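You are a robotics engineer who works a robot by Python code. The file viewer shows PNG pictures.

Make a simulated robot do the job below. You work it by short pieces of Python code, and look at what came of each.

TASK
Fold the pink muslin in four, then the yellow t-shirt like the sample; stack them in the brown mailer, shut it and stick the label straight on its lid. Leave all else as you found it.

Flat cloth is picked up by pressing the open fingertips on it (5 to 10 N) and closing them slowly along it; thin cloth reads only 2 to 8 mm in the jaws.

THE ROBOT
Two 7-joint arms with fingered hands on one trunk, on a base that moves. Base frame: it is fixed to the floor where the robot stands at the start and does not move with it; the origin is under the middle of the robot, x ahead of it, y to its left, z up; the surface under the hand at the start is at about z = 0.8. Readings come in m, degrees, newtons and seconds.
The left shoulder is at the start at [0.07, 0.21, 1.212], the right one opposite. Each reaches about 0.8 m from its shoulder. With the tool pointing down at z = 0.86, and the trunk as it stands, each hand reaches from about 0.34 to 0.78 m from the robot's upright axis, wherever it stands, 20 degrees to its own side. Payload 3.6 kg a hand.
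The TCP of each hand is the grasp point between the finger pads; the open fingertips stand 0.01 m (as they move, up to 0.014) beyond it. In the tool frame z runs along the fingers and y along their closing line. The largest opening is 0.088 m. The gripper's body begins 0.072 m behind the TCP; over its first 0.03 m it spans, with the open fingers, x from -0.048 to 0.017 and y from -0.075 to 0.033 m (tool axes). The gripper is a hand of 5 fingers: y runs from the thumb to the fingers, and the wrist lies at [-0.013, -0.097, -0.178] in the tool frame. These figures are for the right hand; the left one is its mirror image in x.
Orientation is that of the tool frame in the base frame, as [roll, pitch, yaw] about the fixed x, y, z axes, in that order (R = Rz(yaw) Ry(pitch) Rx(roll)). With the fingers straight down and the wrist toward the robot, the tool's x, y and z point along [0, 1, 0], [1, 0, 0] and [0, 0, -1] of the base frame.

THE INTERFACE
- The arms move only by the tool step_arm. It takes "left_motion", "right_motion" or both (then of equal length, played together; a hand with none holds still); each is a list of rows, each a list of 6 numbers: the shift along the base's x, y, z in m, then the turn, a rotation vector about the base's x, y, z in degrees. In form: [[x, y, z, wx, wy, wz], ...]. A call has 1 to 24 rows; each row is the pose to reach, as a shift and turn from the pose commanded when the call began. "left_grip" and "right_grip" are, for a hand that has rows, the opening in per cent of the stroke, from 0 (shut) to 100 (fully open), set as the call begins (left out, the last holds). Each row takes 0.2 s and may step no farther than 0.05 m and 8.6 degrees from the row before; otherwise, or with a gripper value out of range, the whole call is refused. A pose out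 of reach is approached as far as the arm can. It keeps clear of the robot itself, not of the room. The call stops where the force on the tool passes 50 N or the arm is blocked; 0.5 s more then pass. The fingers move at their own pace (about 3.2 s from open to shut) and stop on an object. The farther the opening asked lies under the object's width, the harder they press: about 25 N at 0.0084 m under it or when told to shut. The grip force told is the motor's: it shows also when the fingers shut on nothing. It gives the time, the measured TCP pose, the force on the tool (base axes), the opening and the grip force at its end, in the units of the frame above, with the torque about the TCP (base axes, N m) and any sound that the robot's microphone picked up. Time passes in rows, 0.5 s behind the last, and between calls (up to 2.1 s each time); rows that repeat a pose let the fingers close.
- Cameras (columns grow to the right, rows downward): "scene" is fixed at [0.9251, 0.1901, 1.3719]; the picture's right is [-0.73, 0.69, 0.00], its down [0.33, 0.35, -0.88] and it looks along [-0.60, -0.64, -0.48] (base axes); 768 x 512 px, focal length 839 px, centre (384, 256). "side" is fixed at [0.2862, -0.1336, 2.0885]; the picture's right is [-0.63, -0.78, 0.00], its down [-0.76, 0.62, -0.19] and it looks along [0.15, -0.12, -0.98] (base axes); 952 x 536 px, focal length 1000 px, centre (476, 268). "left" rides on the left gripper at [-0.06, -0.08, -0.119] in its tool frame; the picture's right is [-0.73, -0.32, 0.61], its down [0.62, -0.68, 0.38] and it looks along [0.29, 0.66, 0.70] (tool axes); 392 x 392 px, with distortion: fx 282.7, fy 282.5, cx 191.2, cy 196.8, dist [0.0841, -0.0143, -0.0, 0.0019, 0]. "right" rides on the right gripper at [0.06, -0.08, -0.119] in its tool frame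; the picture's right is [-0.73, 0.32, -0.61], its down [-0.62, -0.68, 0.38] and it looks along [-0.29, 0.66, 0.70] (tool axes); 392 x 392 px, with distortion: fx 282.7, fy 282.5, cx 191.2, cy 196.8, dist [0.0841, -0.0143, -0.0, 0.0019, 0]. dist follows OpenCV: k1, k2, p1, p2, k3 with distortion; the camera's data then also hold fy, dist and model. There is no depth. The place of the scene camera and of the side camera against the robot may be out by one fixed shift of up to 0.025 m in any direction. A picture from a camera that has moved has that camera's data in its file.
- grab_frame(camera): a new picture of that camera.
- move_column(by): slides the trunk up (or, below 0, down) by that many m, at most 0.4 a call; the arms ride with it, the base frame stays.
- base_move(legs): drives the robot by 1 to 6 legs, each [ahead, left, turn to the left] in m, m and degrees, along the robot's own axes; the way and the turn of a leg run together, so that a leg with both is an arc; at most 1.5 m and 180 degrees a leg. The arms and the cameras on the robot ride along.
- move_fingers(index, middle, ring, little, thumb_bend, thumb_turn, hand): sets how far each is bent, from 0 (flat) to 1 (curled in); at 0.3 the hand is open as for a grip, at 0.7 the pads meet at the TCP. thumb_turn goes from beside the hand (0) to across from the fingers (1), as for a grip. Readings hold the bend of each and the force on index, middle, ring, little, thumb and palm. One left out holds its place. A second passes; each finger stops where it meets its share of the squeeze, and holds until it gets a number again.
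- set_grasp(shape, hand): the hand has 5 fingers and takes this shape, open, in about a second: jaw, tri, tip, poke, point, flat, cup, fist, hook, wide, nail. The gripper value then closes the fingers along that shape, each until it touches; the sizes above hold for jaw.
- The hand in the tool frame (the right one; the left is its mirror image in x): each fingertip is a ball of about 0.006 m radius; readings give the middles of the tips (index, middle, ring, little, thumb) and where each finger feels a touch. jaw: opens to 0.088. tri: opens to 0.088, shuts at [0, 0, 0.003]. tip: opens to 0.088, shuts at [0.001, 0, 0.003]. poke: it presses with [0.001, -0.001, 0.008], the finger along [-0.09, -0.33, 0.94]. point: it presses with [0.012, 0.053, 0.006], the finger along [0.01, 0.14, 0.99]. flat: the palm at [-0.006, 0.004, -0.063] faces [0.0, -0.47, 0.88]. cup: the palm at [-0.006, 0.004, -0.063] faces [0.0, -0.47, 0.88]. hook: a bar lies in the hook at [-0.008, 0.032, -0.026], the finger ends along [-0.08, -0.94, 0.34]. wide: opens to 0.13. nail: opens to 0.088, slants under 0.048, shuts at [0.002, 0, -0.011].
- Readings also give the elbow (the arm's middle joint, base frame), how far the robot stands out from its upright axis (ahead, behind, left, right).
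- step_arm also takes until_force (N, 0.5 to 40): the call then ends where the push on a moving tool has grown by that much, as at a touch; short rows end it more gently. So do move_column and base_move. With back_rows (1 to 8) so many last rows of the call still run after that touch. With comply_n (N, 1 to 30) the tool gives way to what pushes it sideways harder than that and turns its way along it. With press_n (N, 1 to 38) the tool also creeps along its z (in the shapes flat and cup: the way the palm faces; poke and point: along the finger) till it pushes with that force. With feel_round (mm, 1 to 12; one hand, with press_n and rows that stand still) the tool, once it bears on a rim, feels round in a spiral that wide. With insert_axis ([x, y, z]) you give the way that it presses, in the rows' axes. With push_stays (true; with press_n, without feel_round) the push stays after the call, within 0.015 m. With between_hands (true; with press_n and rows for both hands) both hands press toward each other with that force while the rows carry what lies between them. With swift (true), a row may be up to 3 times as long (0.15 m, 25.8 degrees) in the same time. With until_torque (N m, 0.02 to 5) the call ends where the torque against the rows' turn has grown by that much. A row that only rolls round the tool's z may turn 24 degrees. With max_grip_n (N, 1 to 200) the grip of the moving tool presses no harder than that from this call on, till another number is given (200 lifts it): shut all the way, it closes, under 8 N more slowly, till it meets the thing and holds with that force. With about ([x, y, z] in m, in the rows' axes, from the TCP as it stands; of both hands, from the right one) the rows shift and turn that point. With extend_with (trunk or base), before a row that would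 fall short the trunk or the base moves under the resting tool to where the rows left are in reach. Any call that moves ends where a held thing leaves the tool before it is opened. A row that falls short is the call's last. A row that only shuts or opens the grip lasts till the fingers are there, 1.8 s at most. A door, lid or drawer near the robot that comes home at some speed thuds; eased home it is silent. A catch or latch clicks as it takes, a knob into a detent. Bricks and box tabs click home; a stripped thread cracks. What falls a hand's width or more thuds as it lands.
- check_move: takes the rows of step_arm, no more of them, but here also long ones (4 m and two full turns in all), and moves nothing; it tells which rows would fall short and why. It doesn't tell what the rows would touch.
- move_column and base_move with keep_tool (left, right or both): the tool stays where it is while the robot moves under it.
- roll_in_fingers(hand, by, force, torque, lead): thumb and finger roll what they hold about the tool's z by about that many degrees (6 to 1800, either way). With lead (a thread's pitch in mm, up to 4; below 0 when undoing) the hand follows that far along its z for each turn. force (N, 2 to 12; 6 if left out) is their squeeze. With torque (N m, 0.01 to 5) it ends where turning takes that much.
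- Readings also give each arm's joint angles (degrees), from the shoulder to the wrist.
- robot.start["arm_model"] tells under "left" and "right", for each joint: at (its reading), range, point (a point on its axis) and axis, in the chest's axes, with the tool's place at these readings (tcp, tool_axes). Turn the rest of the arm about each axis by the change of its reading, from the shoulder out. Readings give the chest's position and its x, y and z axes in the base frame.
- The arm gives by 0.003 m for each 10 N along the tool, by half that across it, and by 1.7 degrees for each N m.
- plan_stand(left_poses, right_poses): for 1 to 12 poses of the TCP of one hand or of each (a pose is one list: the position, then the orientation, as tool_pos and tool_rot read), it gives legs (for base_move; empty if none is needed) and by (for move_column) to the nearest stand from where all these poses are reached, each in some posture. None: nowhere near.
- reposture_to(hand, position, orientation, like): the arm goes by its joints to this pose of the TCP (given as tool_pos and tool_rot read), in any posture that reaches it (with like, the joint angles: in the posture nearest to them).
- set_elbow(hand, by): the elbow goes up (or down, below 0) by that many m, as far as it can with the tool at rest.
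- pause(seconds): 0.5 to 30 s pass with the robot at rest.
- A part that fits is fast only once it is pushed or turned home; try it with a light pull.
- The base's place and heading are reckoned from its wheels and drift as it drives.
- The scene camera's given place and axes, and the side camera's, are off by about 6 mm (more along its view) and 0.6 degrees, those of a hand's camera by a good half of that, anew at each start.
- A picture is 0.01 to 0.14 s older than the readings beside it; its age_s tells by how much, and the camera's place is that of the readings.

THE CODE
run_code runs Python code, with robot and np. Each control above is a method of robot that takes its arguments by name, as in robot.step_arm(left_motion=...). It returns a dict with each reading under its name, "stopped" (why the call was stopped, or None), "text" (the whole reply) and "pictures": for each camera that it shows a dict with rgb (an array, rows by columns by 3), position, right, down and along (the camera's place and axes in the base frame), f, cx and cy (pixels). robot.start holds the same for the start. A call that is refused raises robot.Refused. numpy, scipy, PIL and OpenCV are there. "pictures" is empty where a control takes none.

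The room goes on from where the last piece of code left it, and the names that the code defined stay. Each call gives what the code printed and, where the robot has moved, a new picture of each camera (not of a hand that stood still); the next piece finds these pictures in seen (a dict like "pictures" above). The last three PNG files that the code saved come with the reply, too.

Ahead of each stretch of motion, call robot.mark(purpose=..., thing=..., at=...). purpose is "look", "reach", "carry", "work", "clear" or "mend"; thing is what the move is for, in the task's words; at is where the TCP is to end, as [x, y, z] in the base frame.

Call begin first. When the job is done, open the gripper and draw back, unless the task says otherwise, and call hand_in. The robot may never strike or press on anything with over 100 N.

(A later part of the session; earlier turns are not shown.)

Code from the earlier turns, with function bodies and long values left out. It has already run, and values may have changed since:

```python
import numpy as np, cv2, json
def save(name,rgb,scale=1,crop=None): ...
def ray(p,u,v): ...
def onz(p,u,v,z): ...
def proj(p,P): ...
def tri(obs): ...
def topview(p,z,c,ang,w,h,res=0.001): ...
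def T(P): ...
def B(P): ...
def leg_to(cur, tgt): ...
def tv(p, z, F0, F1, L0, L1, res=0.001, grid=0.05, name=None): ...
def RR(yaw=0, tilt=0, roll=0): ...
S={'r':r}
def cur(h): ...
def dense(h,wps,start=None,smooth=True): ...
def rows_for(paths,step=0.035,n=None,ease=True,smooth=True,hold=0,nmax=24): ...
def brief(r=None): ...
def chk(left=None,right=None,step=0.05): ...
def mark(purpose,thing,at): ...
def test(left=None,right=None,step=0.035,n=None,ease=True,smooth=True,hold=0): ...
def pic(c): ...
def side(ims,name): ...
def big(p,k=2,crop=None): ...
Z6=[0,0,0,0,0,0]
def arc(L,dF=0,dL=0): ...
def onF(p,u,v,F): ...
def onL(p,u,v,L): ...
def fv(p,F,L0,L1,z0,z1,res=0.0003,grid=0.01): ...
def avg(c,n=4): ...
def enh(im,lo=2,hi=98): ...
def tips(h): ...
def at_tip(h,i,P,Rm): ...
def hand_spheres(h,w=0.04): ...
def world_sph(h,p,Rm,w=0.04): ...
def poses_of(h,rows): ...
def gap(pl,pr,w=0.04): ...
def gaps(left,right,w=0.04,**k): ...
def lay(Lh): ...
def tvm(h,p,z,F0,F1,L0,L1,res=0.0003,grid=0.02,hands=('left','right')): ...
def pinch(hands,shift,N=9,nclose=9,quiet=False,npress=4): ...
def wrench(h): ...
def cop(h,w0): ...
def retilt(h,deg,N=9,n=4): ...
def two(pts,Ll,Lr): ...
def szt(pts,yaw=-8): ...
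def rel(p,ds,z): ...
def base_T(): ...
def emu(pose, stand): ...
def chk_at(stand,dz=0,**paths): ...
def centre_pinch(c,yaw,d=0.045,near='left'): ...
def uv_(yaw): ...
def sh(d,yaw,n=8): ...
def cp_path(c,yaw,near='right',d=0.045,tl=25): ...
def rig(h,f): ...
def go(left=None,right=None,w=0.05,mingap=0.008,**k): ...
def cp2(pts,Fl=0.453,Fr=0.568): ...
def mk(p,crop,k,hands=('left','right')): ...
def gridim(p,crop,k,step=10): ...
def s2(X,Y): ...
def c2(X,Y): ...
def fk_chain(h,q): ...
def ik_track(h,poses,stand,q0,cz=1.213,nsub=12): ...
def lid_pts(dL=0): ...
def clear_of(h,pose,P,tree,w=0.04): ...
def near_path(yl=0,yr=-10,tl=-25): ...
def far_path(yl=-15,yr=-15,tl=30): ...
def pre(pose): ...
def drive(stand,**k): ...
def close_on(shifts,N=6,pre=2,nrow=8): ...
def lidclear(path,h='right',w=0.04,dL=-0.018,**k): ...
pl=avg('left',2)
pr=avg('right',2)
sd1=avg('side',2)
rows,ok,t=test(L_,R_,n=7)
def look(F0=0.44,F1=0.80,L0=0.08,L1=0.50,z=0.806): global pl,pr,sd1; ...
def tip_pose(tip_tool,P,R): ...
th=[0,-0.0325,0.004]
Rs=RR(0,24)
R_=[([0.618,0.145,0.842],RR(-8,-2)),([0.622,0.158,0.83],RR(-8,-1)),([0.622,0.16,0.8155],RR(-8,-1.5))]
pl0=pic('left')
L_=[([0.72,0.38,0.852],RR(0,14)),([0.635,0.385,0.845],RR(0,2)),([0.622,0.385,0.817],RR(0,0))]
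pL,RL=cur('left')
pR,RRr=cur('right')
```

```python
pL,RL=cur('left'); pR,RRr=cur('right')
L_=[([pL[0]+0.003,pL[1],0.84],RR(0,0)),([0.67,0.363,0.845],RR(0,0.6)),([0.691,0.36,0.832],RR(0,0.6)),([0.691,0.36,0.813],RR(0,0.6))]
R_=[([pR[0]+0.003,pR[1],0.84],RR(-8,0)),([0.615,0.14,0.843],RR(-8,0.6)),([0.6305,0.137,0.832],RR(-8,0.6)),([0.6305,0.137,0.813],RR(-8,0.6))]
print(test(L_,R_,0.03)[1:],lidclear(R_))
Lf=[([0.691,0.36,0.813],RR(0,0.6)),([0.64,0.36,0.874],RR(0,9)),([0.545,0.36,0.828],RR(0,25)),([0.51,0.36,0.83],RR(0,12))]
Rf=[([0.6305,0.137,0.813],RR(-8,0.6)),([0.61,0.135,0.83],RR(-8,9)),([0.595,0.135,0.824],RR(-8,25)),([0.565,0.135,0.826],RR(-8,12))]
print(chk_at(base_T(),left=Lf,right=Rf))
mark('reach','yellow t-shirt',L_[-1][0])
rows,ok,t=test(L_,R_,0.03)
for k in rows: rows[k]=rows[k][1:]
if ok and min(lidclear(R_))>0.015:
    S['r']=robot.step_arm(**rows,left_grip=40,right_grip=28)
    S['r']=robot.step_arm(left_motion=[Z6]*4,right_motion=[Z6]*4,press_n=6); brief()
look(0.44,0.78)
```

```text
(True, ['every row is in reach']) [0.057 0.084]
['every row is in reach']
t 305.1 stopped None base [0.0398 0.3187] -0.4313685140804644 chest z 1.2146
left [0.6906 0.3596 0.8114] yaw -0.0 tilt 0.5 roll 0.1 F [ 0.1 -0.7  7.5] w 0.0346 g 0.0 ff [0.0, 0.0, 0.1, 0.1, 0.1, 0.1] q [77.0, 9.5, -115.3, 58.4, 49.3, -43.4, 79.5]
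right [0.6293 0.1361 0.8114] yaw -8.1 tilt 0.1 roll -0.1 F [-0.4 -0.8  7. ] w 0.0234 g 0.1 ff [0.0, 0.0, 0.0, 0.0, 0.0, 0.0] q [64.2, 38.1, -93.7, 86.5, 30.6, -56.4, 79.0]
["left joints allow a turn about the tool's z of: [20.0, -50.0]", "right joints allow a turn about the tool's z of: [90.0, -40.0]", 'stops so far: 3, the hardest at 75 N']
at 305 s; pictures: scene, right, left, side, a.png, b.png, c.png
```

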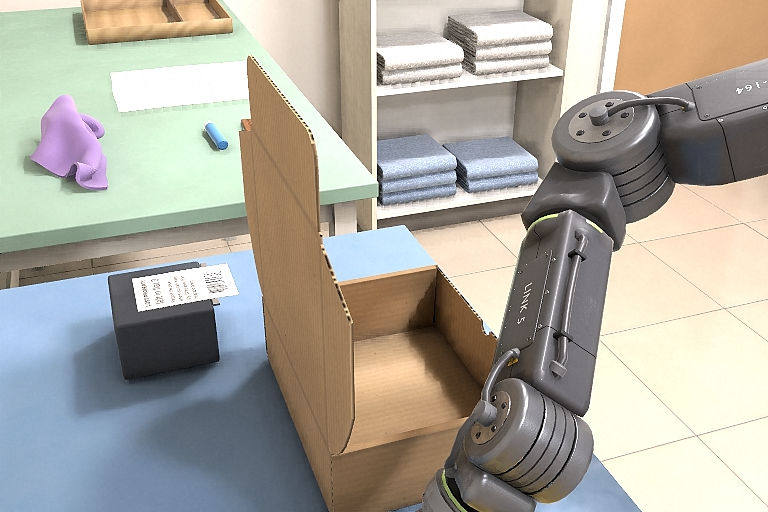

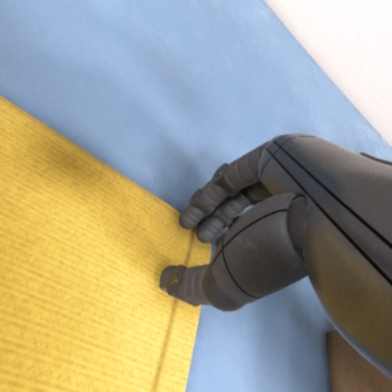

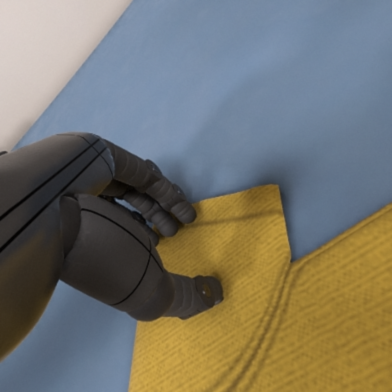

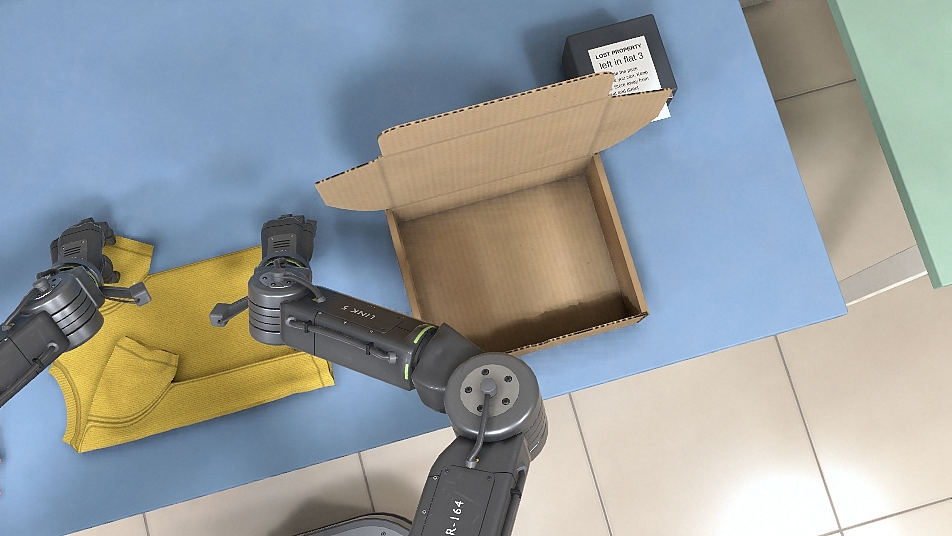

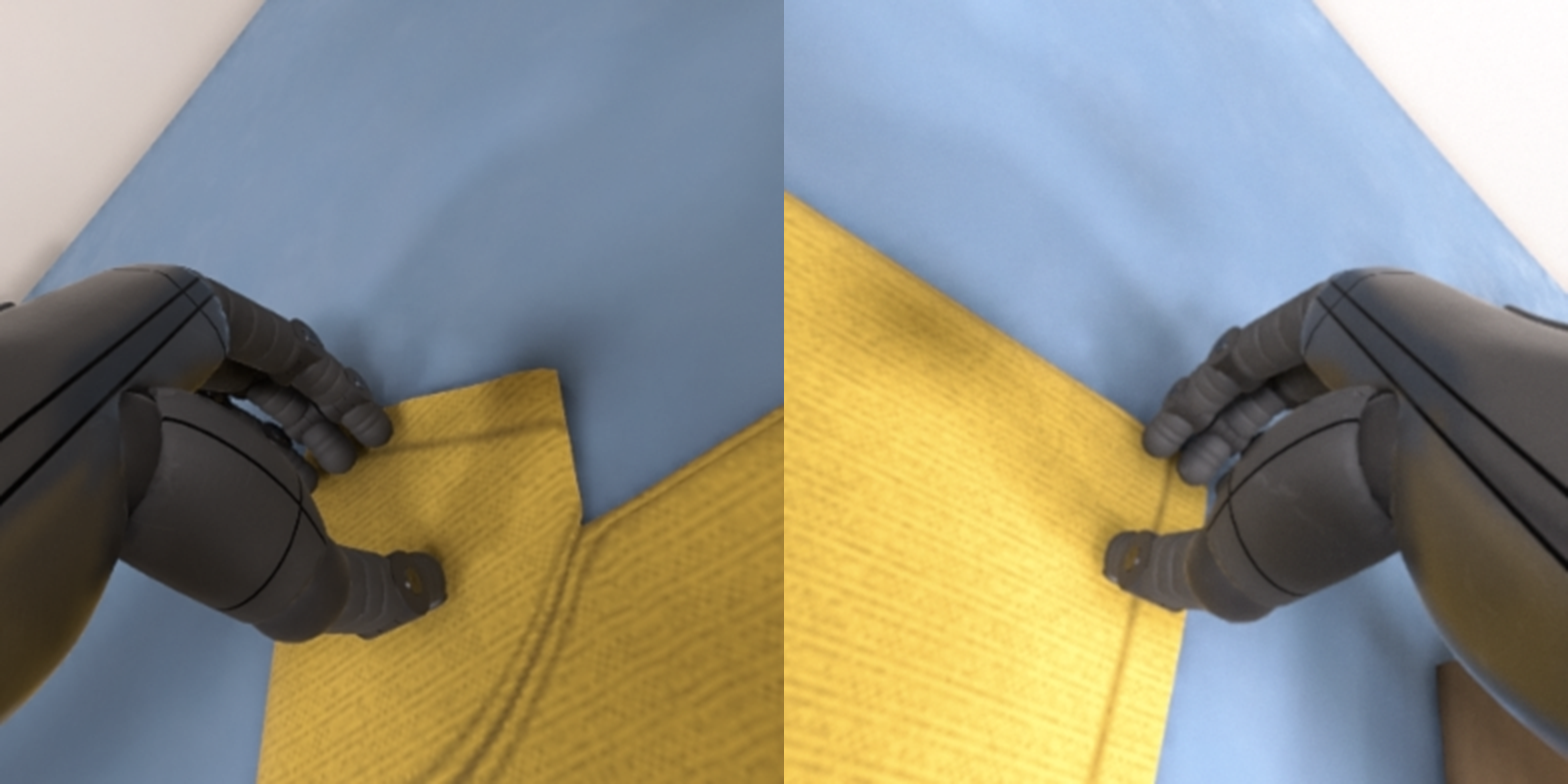

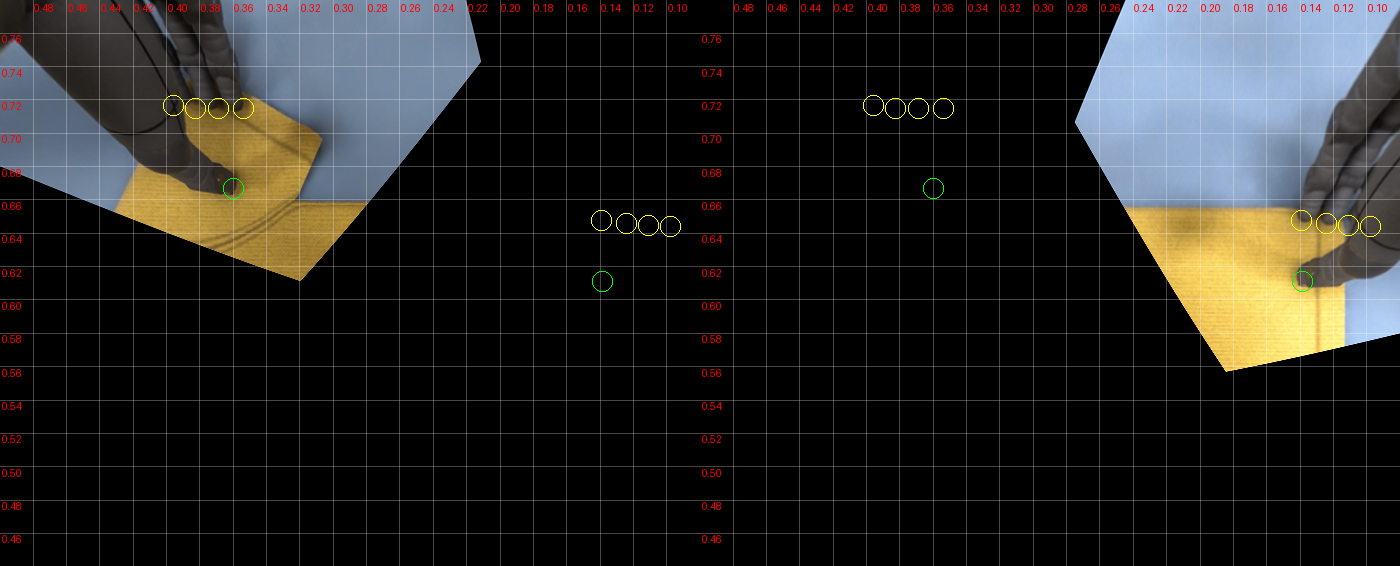

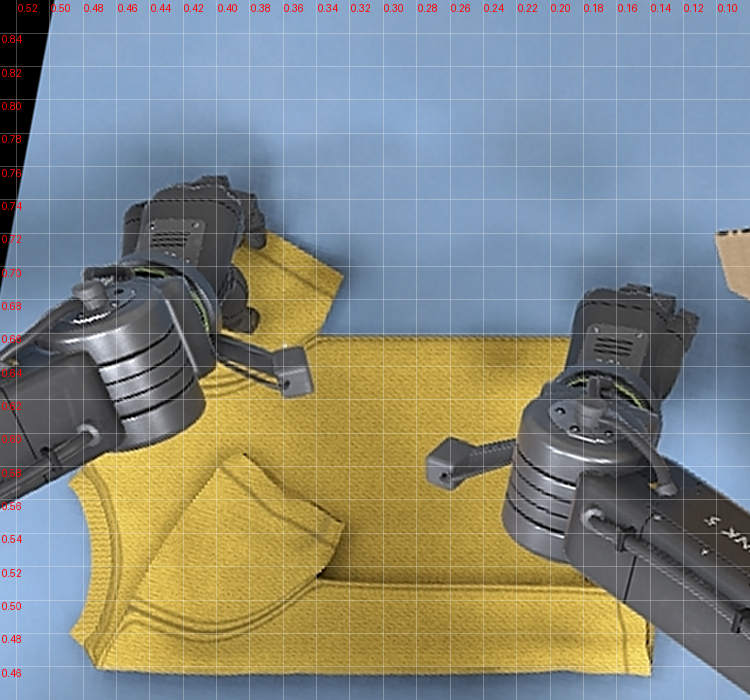

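```python
mark('work','yellow t-shirt',[0.66,0.36,0.85])
if close_on({'left':[-0.0173,0,0],'right':[-0.0117,0.0016,0]},pre=0):
    pL,RL=cur('left'); pR,RRr=cur('right')
    go([([pL[0]-0.016,pL[1],0.848],RR(0,4))],[([pR[0]-0.004,pR[1],0.825],RR(-8,4))],w=0,step=0.012)
look(0.44,0.78)
```

```text
t 307.3 stopped None base [0.0398 0.3187] -0.4313685140804644 chest z 1.2144
left [0.6739 0.3593 0.8123] yaw -0.1 tilt 0.6 roll 0.1 F [ 0.8 -0.9  5.9] w 0.0 g 25.1 ff [0.0, 0.0, 0.0, 0.1, 0.0, 0.0] q [77.7, 12.0, -115.4, 65.3, 45.3, -46.1, 84.2]
right [0.6183 0.1374 0.8111] yaw -8.1 tilt 0.2 roll -0.1 F [-0.9 -1.   3.8] w 0.0 g 25.4 ff [0.0, 0.0, 0.0, 0.1, 0.1, 0.0] q [63.6, 39.2, -93.6, 89.6, 29.1, -58.0, 80.6]
["left joints allow a turn about the tool's z of: [30.0, -60.0]", "right joints allow a turn about the tool's z of: [90.0, -40.0]", 'stops so far: 3, the hardest at 75 N']
t 308.8 stopped None base [0.0398 0.3187] -0.4313685140804644 chest z 1.2144
left [0.6574 0.3599 0.8457] yaw -0.1 tilt 3.9 roll 0.1 F [0.4 0.1 0.2] w 0.0 g 25.5 ff [0.0, 0.0, 0.1, 0.0, 0.0, 0.0] q [81.1, 17.1, -114.3, 78.7, 38.2, -52.9, 91.5]
right [0.6139 0.1379 0.8238] yaw -7.9 tilt 4.1 roll -0.1 F [-0.9 -0.1  0.5] w 0.0 g 24.8 ff [0.1, 0.0, 0.0, 0.1, 0.0, 0.0] q [62.9, 41.4, -93.1, 94.9, 23.1, -60.2, 84.4]
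["left joints allow a turn about the tool's z of: [40.0, -80.0]", "right joints allow a turn about the tool's z of: [100.0, -50.0]", 'stops so far: 3, the hardest at 75 N']
at 309 s; pictures: scene, right, left, side, a.png, b.png, c.png
```

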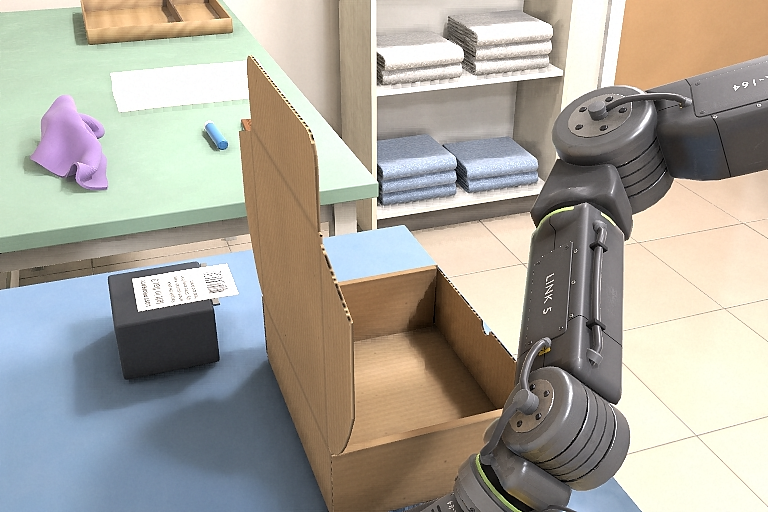

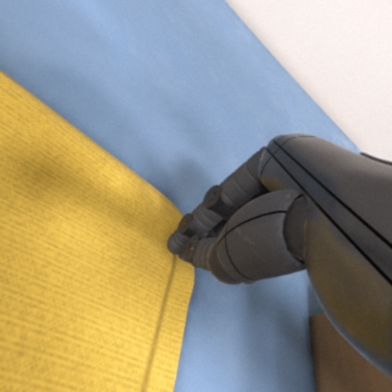

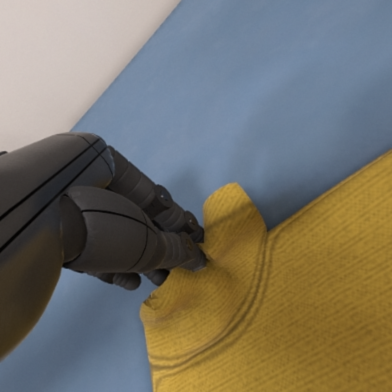

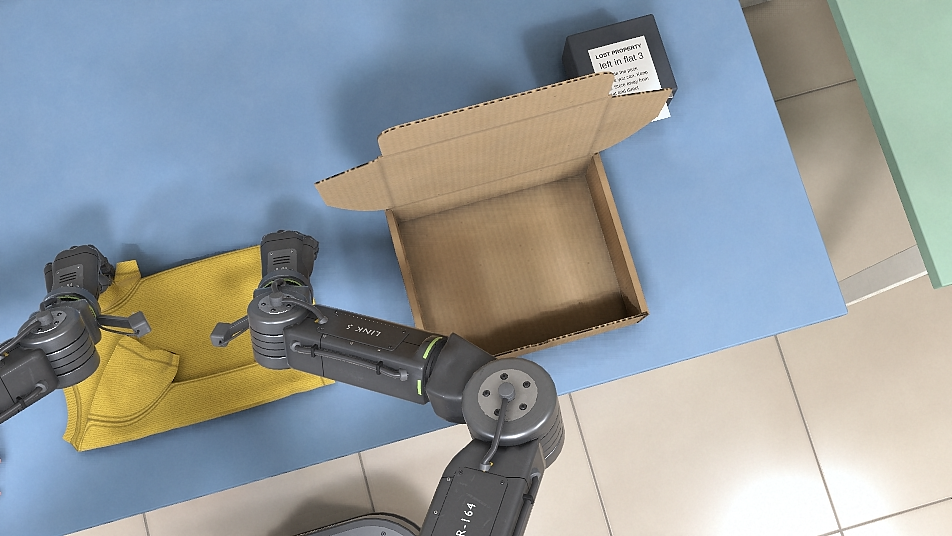

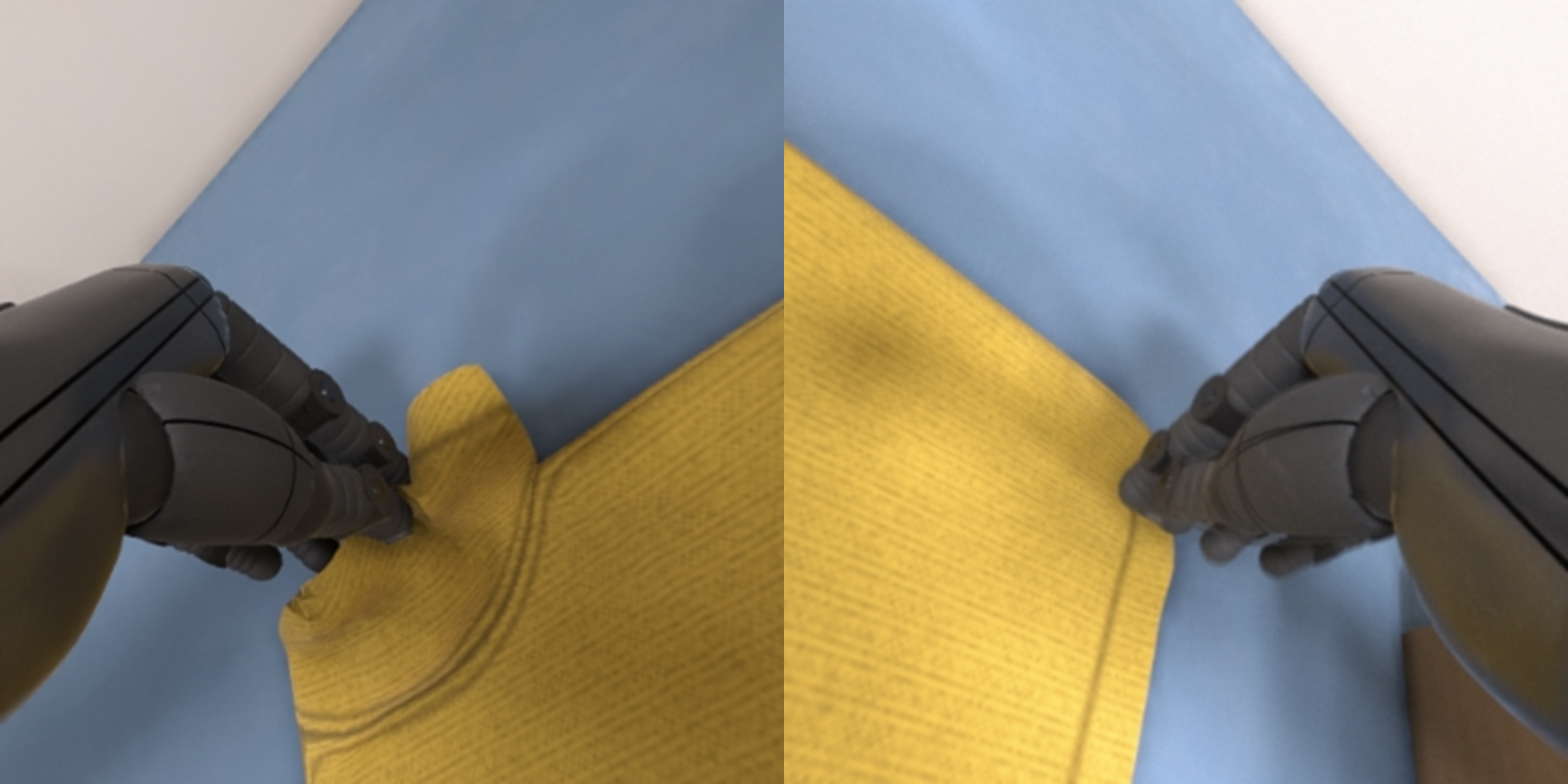

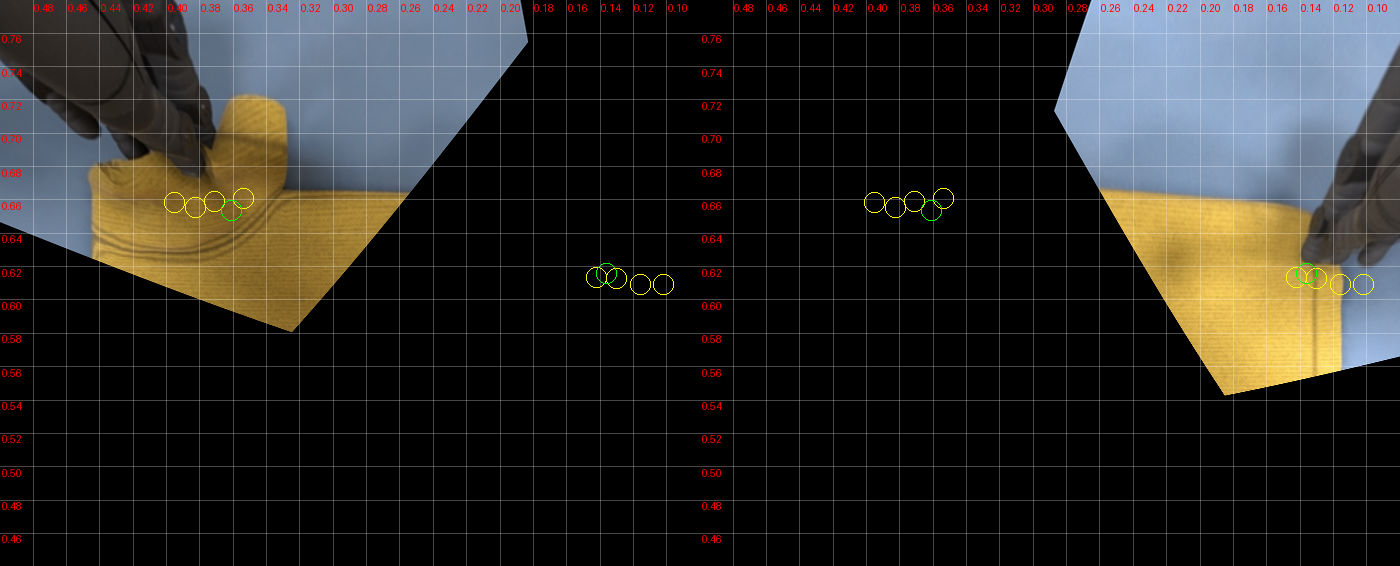

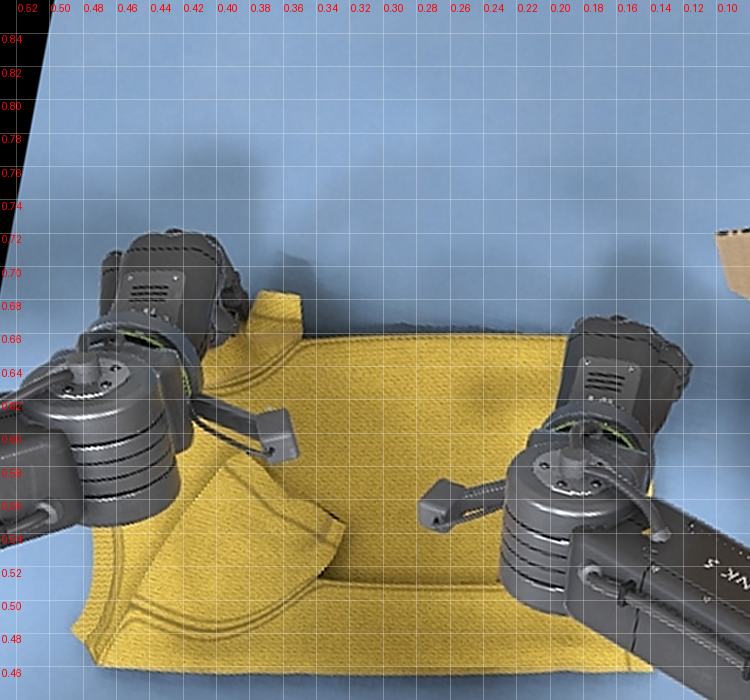

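```python
R_=[([0.62,0.139,0.828],RR(-8,2)),([0.6245,0.141,0.826],RR(-8,0.8)),([0.6245,0.141,0.813],RR(-8,0.8))]
mark('mend','yellow t-shirt',R_[-1][0])
go(None,R_,n=7,right_grip=38,quiet=True)
S['r']=robot.step_arm(right_motion=[Z6]*4,press_n=7); brief()
print(tips('right')); 
look(0.44,0.78)
```

```text
t 312.7 stopped None base [0.0398 0.3187] -0.4313685140804644 chest z 1.2145
left [0.6571 0.3602 0.8454] yaw -0.0 tilt 3.9 roll 0.1 F [0.6 0.1 0.1] w 0.0 g 24.6 ff [0.1, 0.0, 0.1, 0.0, 0.1, 0.0] q [81.1, 17.1, -114.3, 78.5, 38.3, -52.8, 91.4]
right [0.6253 0.1414 0.8112] yaw -7.9 tilt 0.6 roll 0.3 F [-1.6 -1.3  6.4] w 0.0336 g 0.0 ff [0.1, 0.0, 0.1, 0.1, 0.1, 0.0] q [63.0, 38.3, -92.5, 88.1, 29.0, -57.3, 79.8]
["right joints allow a turn about the tool's z of: [90.0, -40.0]", 'stops so far: 3, the hardest at 75 N']
[[0.6486 0.1436 0.8091]
 [0.6473 0.129  0.8081]
 [0.6447 0.1153 0.8117]
 [0.645  0.1032 0.8215]
 [0.6023 0.1437 0.8094]]
at 313 s; pictures: scene, right, side, a.png, b.png, c.png
```

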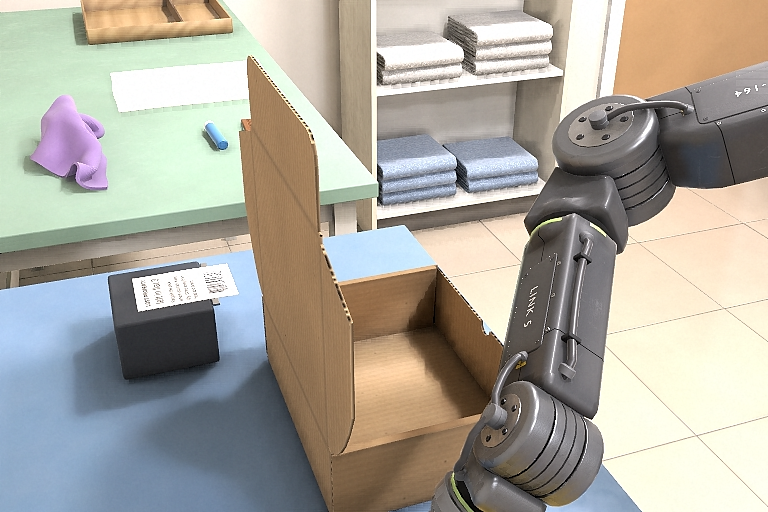

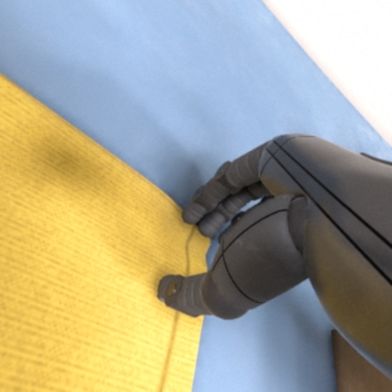

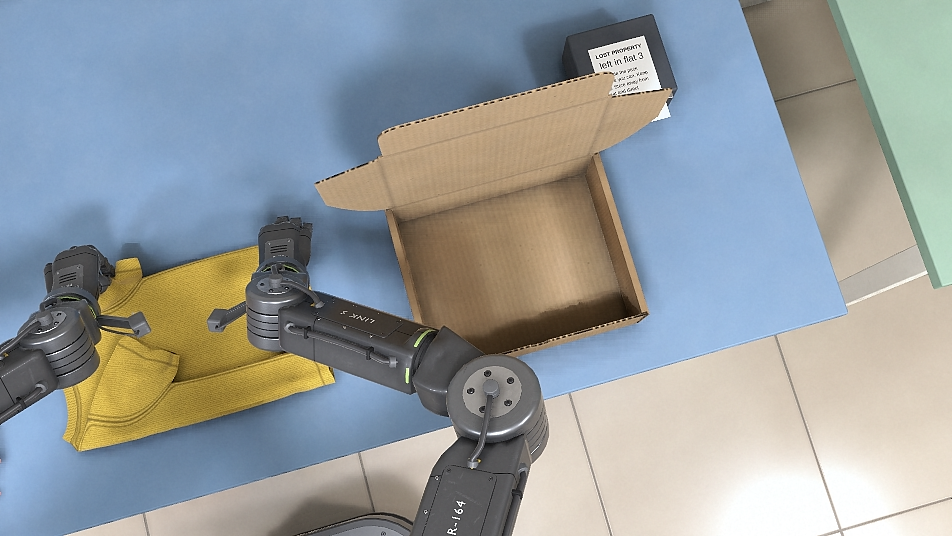

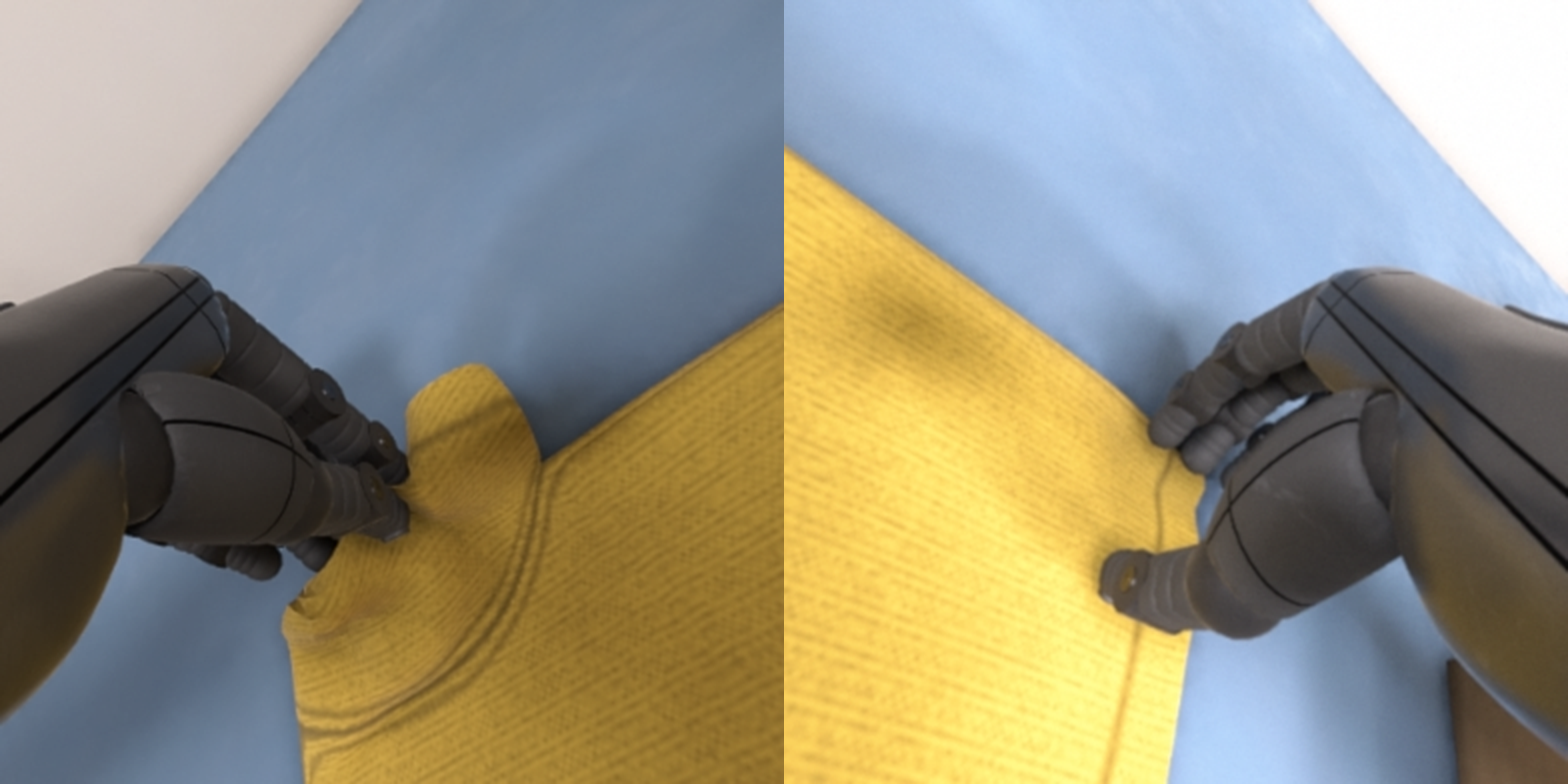

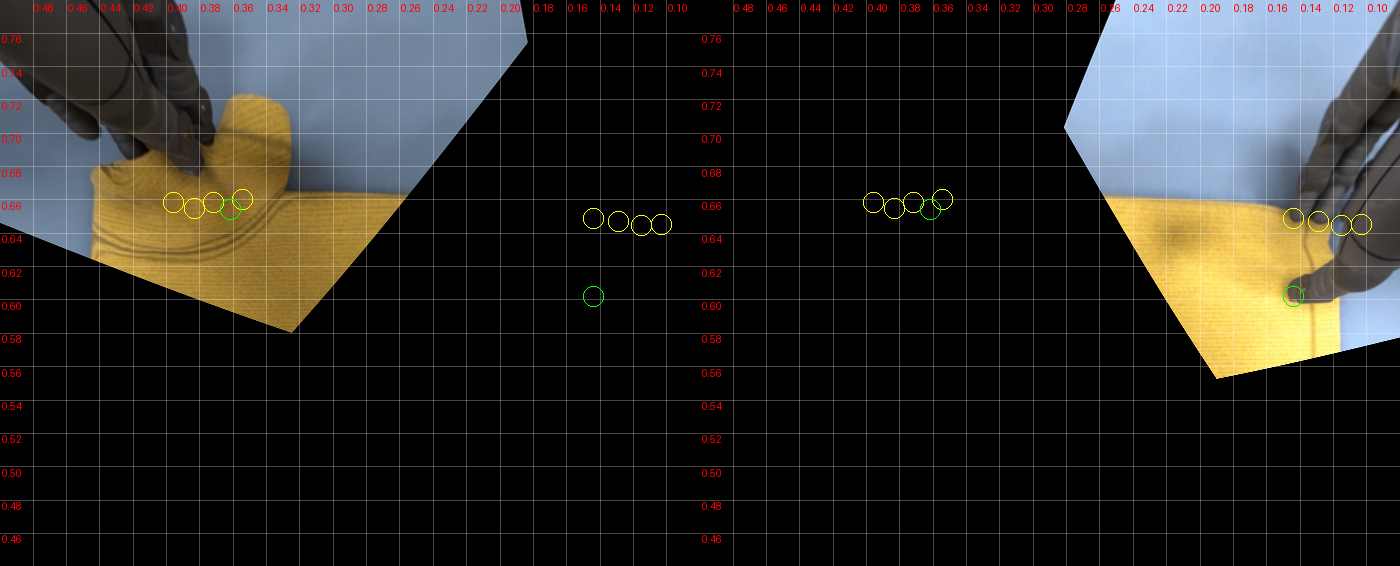

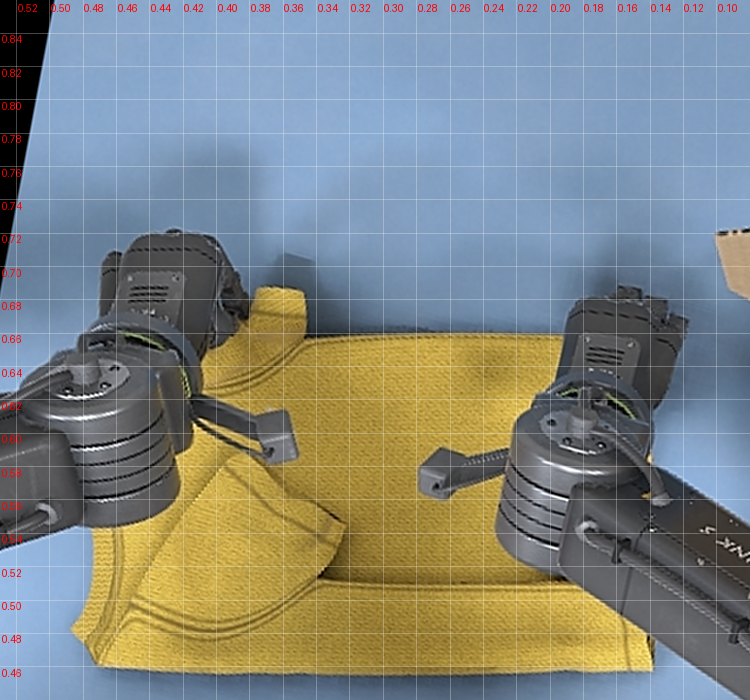

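```python
mark('mend','yellow t-shirt',[0.606,0.142,0.826])
if close_on({'right':[-0.014,0.002,0]},N=7,pre=0):
    pR,RRr=cur('right')
    go(None,[([pR[0]-0.002,pR[1],0.826],RR(-8,4))],step=0.008)
print(tips('right')); look(0.44,0.78)
```

```text
t 315.0 stopped None base [0.0398 0.3187] -0.4313685140804644 chest z 1.2145
left [0.657  0.3603 0.8457] yaw -0.0 tilt 3.9 roll 0.0 F [0.3 0.3 0.4] w 0.0 g 25.2 ff [0.0, 0.1, 0.0, 0.0, 0.0, 0.0] q [81.1, 17.1, -114.3, 78.5, 38.4, -52.8, 91.4]
right [0.6108 0.1435 0.8116] yaw -7.9 tilt 0.7 roll 0.3 F [-0.9 -1.2  7.5] w 0.0 g 25.0 ff [0.1, 0.0, 0.0, 0.0, 0.1, 0.0] q [62.1, 39.8, -92.3, 91.9, 27.1, -59.2, 81.6]
["right joints allow a turn about the tool's z of: [100.0, -40.0]", 'stops so far: 3, the hardest at 75 N']
t 316.3 stopped None base [0.0398 0.3187] -0.4313685140804644 chest z 1.2144
left [0.6575 0.3601 0.8454] yaw -0.0 tilt 3.9 roll 0.1 F [ 0.3 -0.6  1.1] w 0.0 g 25.3 ff [0.0, 0.1, 0.0, 0.0, 0.0, 0.0] q [81.1, 17.1, -114.3, 78.6, 38.3, -52.9, 91.4]
right [0.609  0.1434 0.8236] yaw -8.0 tilt 4.0 roll -0.1 F [-1.1 -0.5  0.3] w 0.0 g 24.7 ff [0.0, 0.0, 0.0, 0.0, 0.0, 0.0] q [61.8, 41.2, -91.9, 95.9, 22.5, -61.6, 84.4]
["right joints allow a turn about the tool's z of: [100.0, -50.0]", 'stops so far: 3, the hardest at 75 N']
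[[0.6132 0.1491 0.8196]
 [0.6114 0.1336 0.819 ]
 [0.6045 0.1205 0.8221]
 [0.6029 0.1081 0.8338]
 [0.6014 0.1437 0.8199]]
at 316 s; pictures: scene, right, side, a.png, b.png, c.png
```

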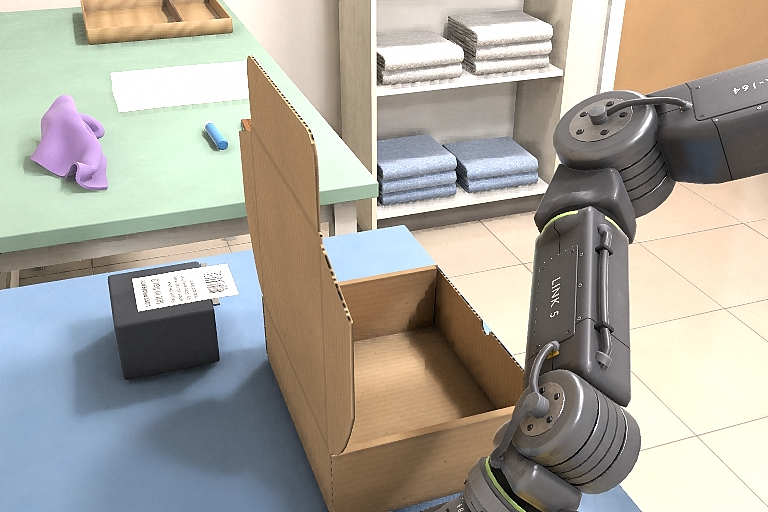

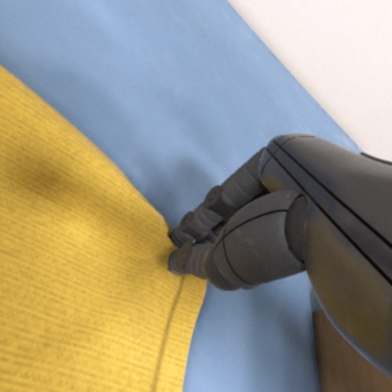

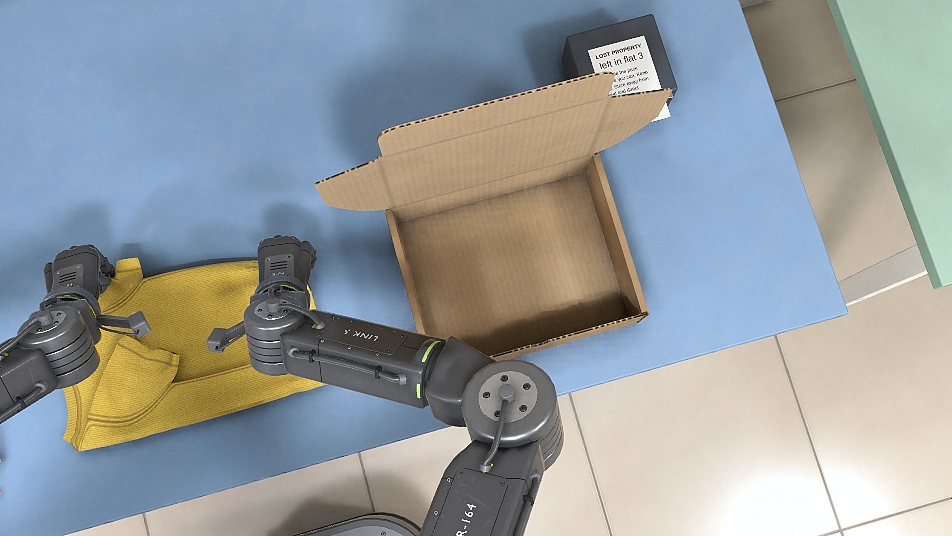

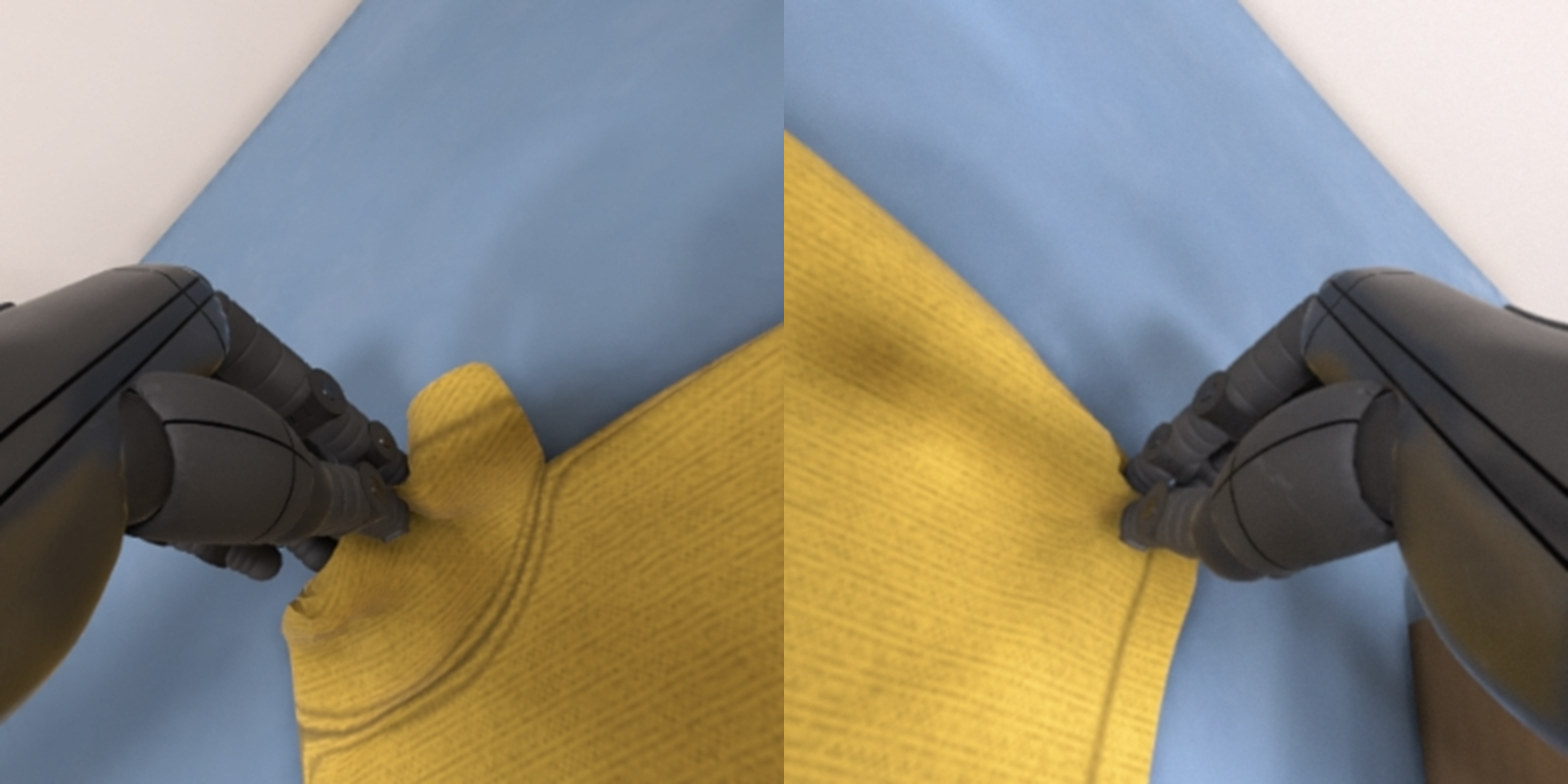

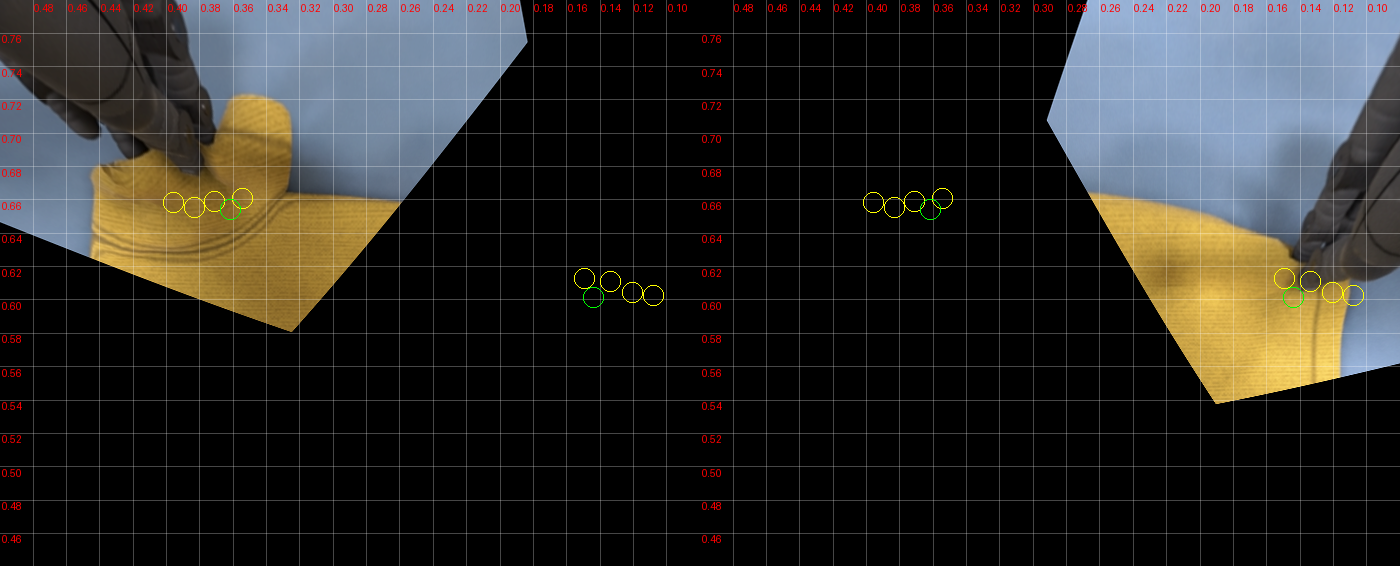

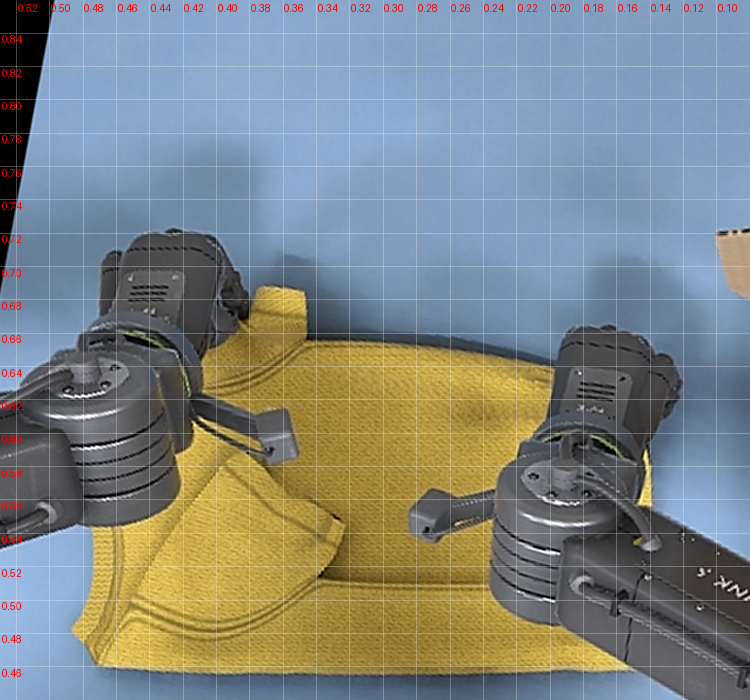

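```python
L_=[([0.636,0.36,0.871],RR(0,10)),([0.598,0.36,0.875],RR(0,16)),([0.565,0.36,0.854],RR(0,22)),([0.549,0.36,0.830],RR(0,26))]
R_=[([0.607,0.1425,0.826],RR(-8,10)),([0.604,0.142,0.827],RR(-8,16)),([0.600,0.1415,0.826],RR(-8,22)),([0.597,0.141,0.824],RR(-8,27))]
print(test(L_,R_,0.018)[1:],lidclear(R_))
mark('work','yellow t-shirt',L_[-1][0])
go(L_,R_,w=0,step=0.018)
look(0.42,0.72)
```

```text
(True, ['every row is in reach']) [0.075 0.073]
t 318.8 stopped None base [0.0398 0.3187] -0.4313685140804644 chest z 1.2143
left [0.5491 0.3597 0.8298] yaw 0.2 tilt 25.8 roll -0.1 F [ 1.8 -1.   3. ] w 0.0 g 24.7 ff [0.0, 0.0, 0.0, 0.0, 0.0, 0.0] q [60.2, 26.7, -107.7, 105.4, -10.6, -81.0, 108.0]
right [0.5968 0.1412 0.8237] yaw -8.0 tilt 26.8 roll 0.0 F [ 0.1 -0.4  1. ] w 0.0 g 25.4 ff [0.0, 0.1, 0.0, 0.0, 0.0, 0.0] q [52.3, 43.1, -94.3, 102.2, -15.0, -67.8, 104.3]
["left joints allow a turn about the tool's z of: [300.0, 0.0]", "right joints allow a turn about the tool's z of: [20.0, -340.0]", 'stops so far: 3, the hardest at 75 N']
at 319 s; pictures: scene, right, left, side, a.png, b.png, c.png
```

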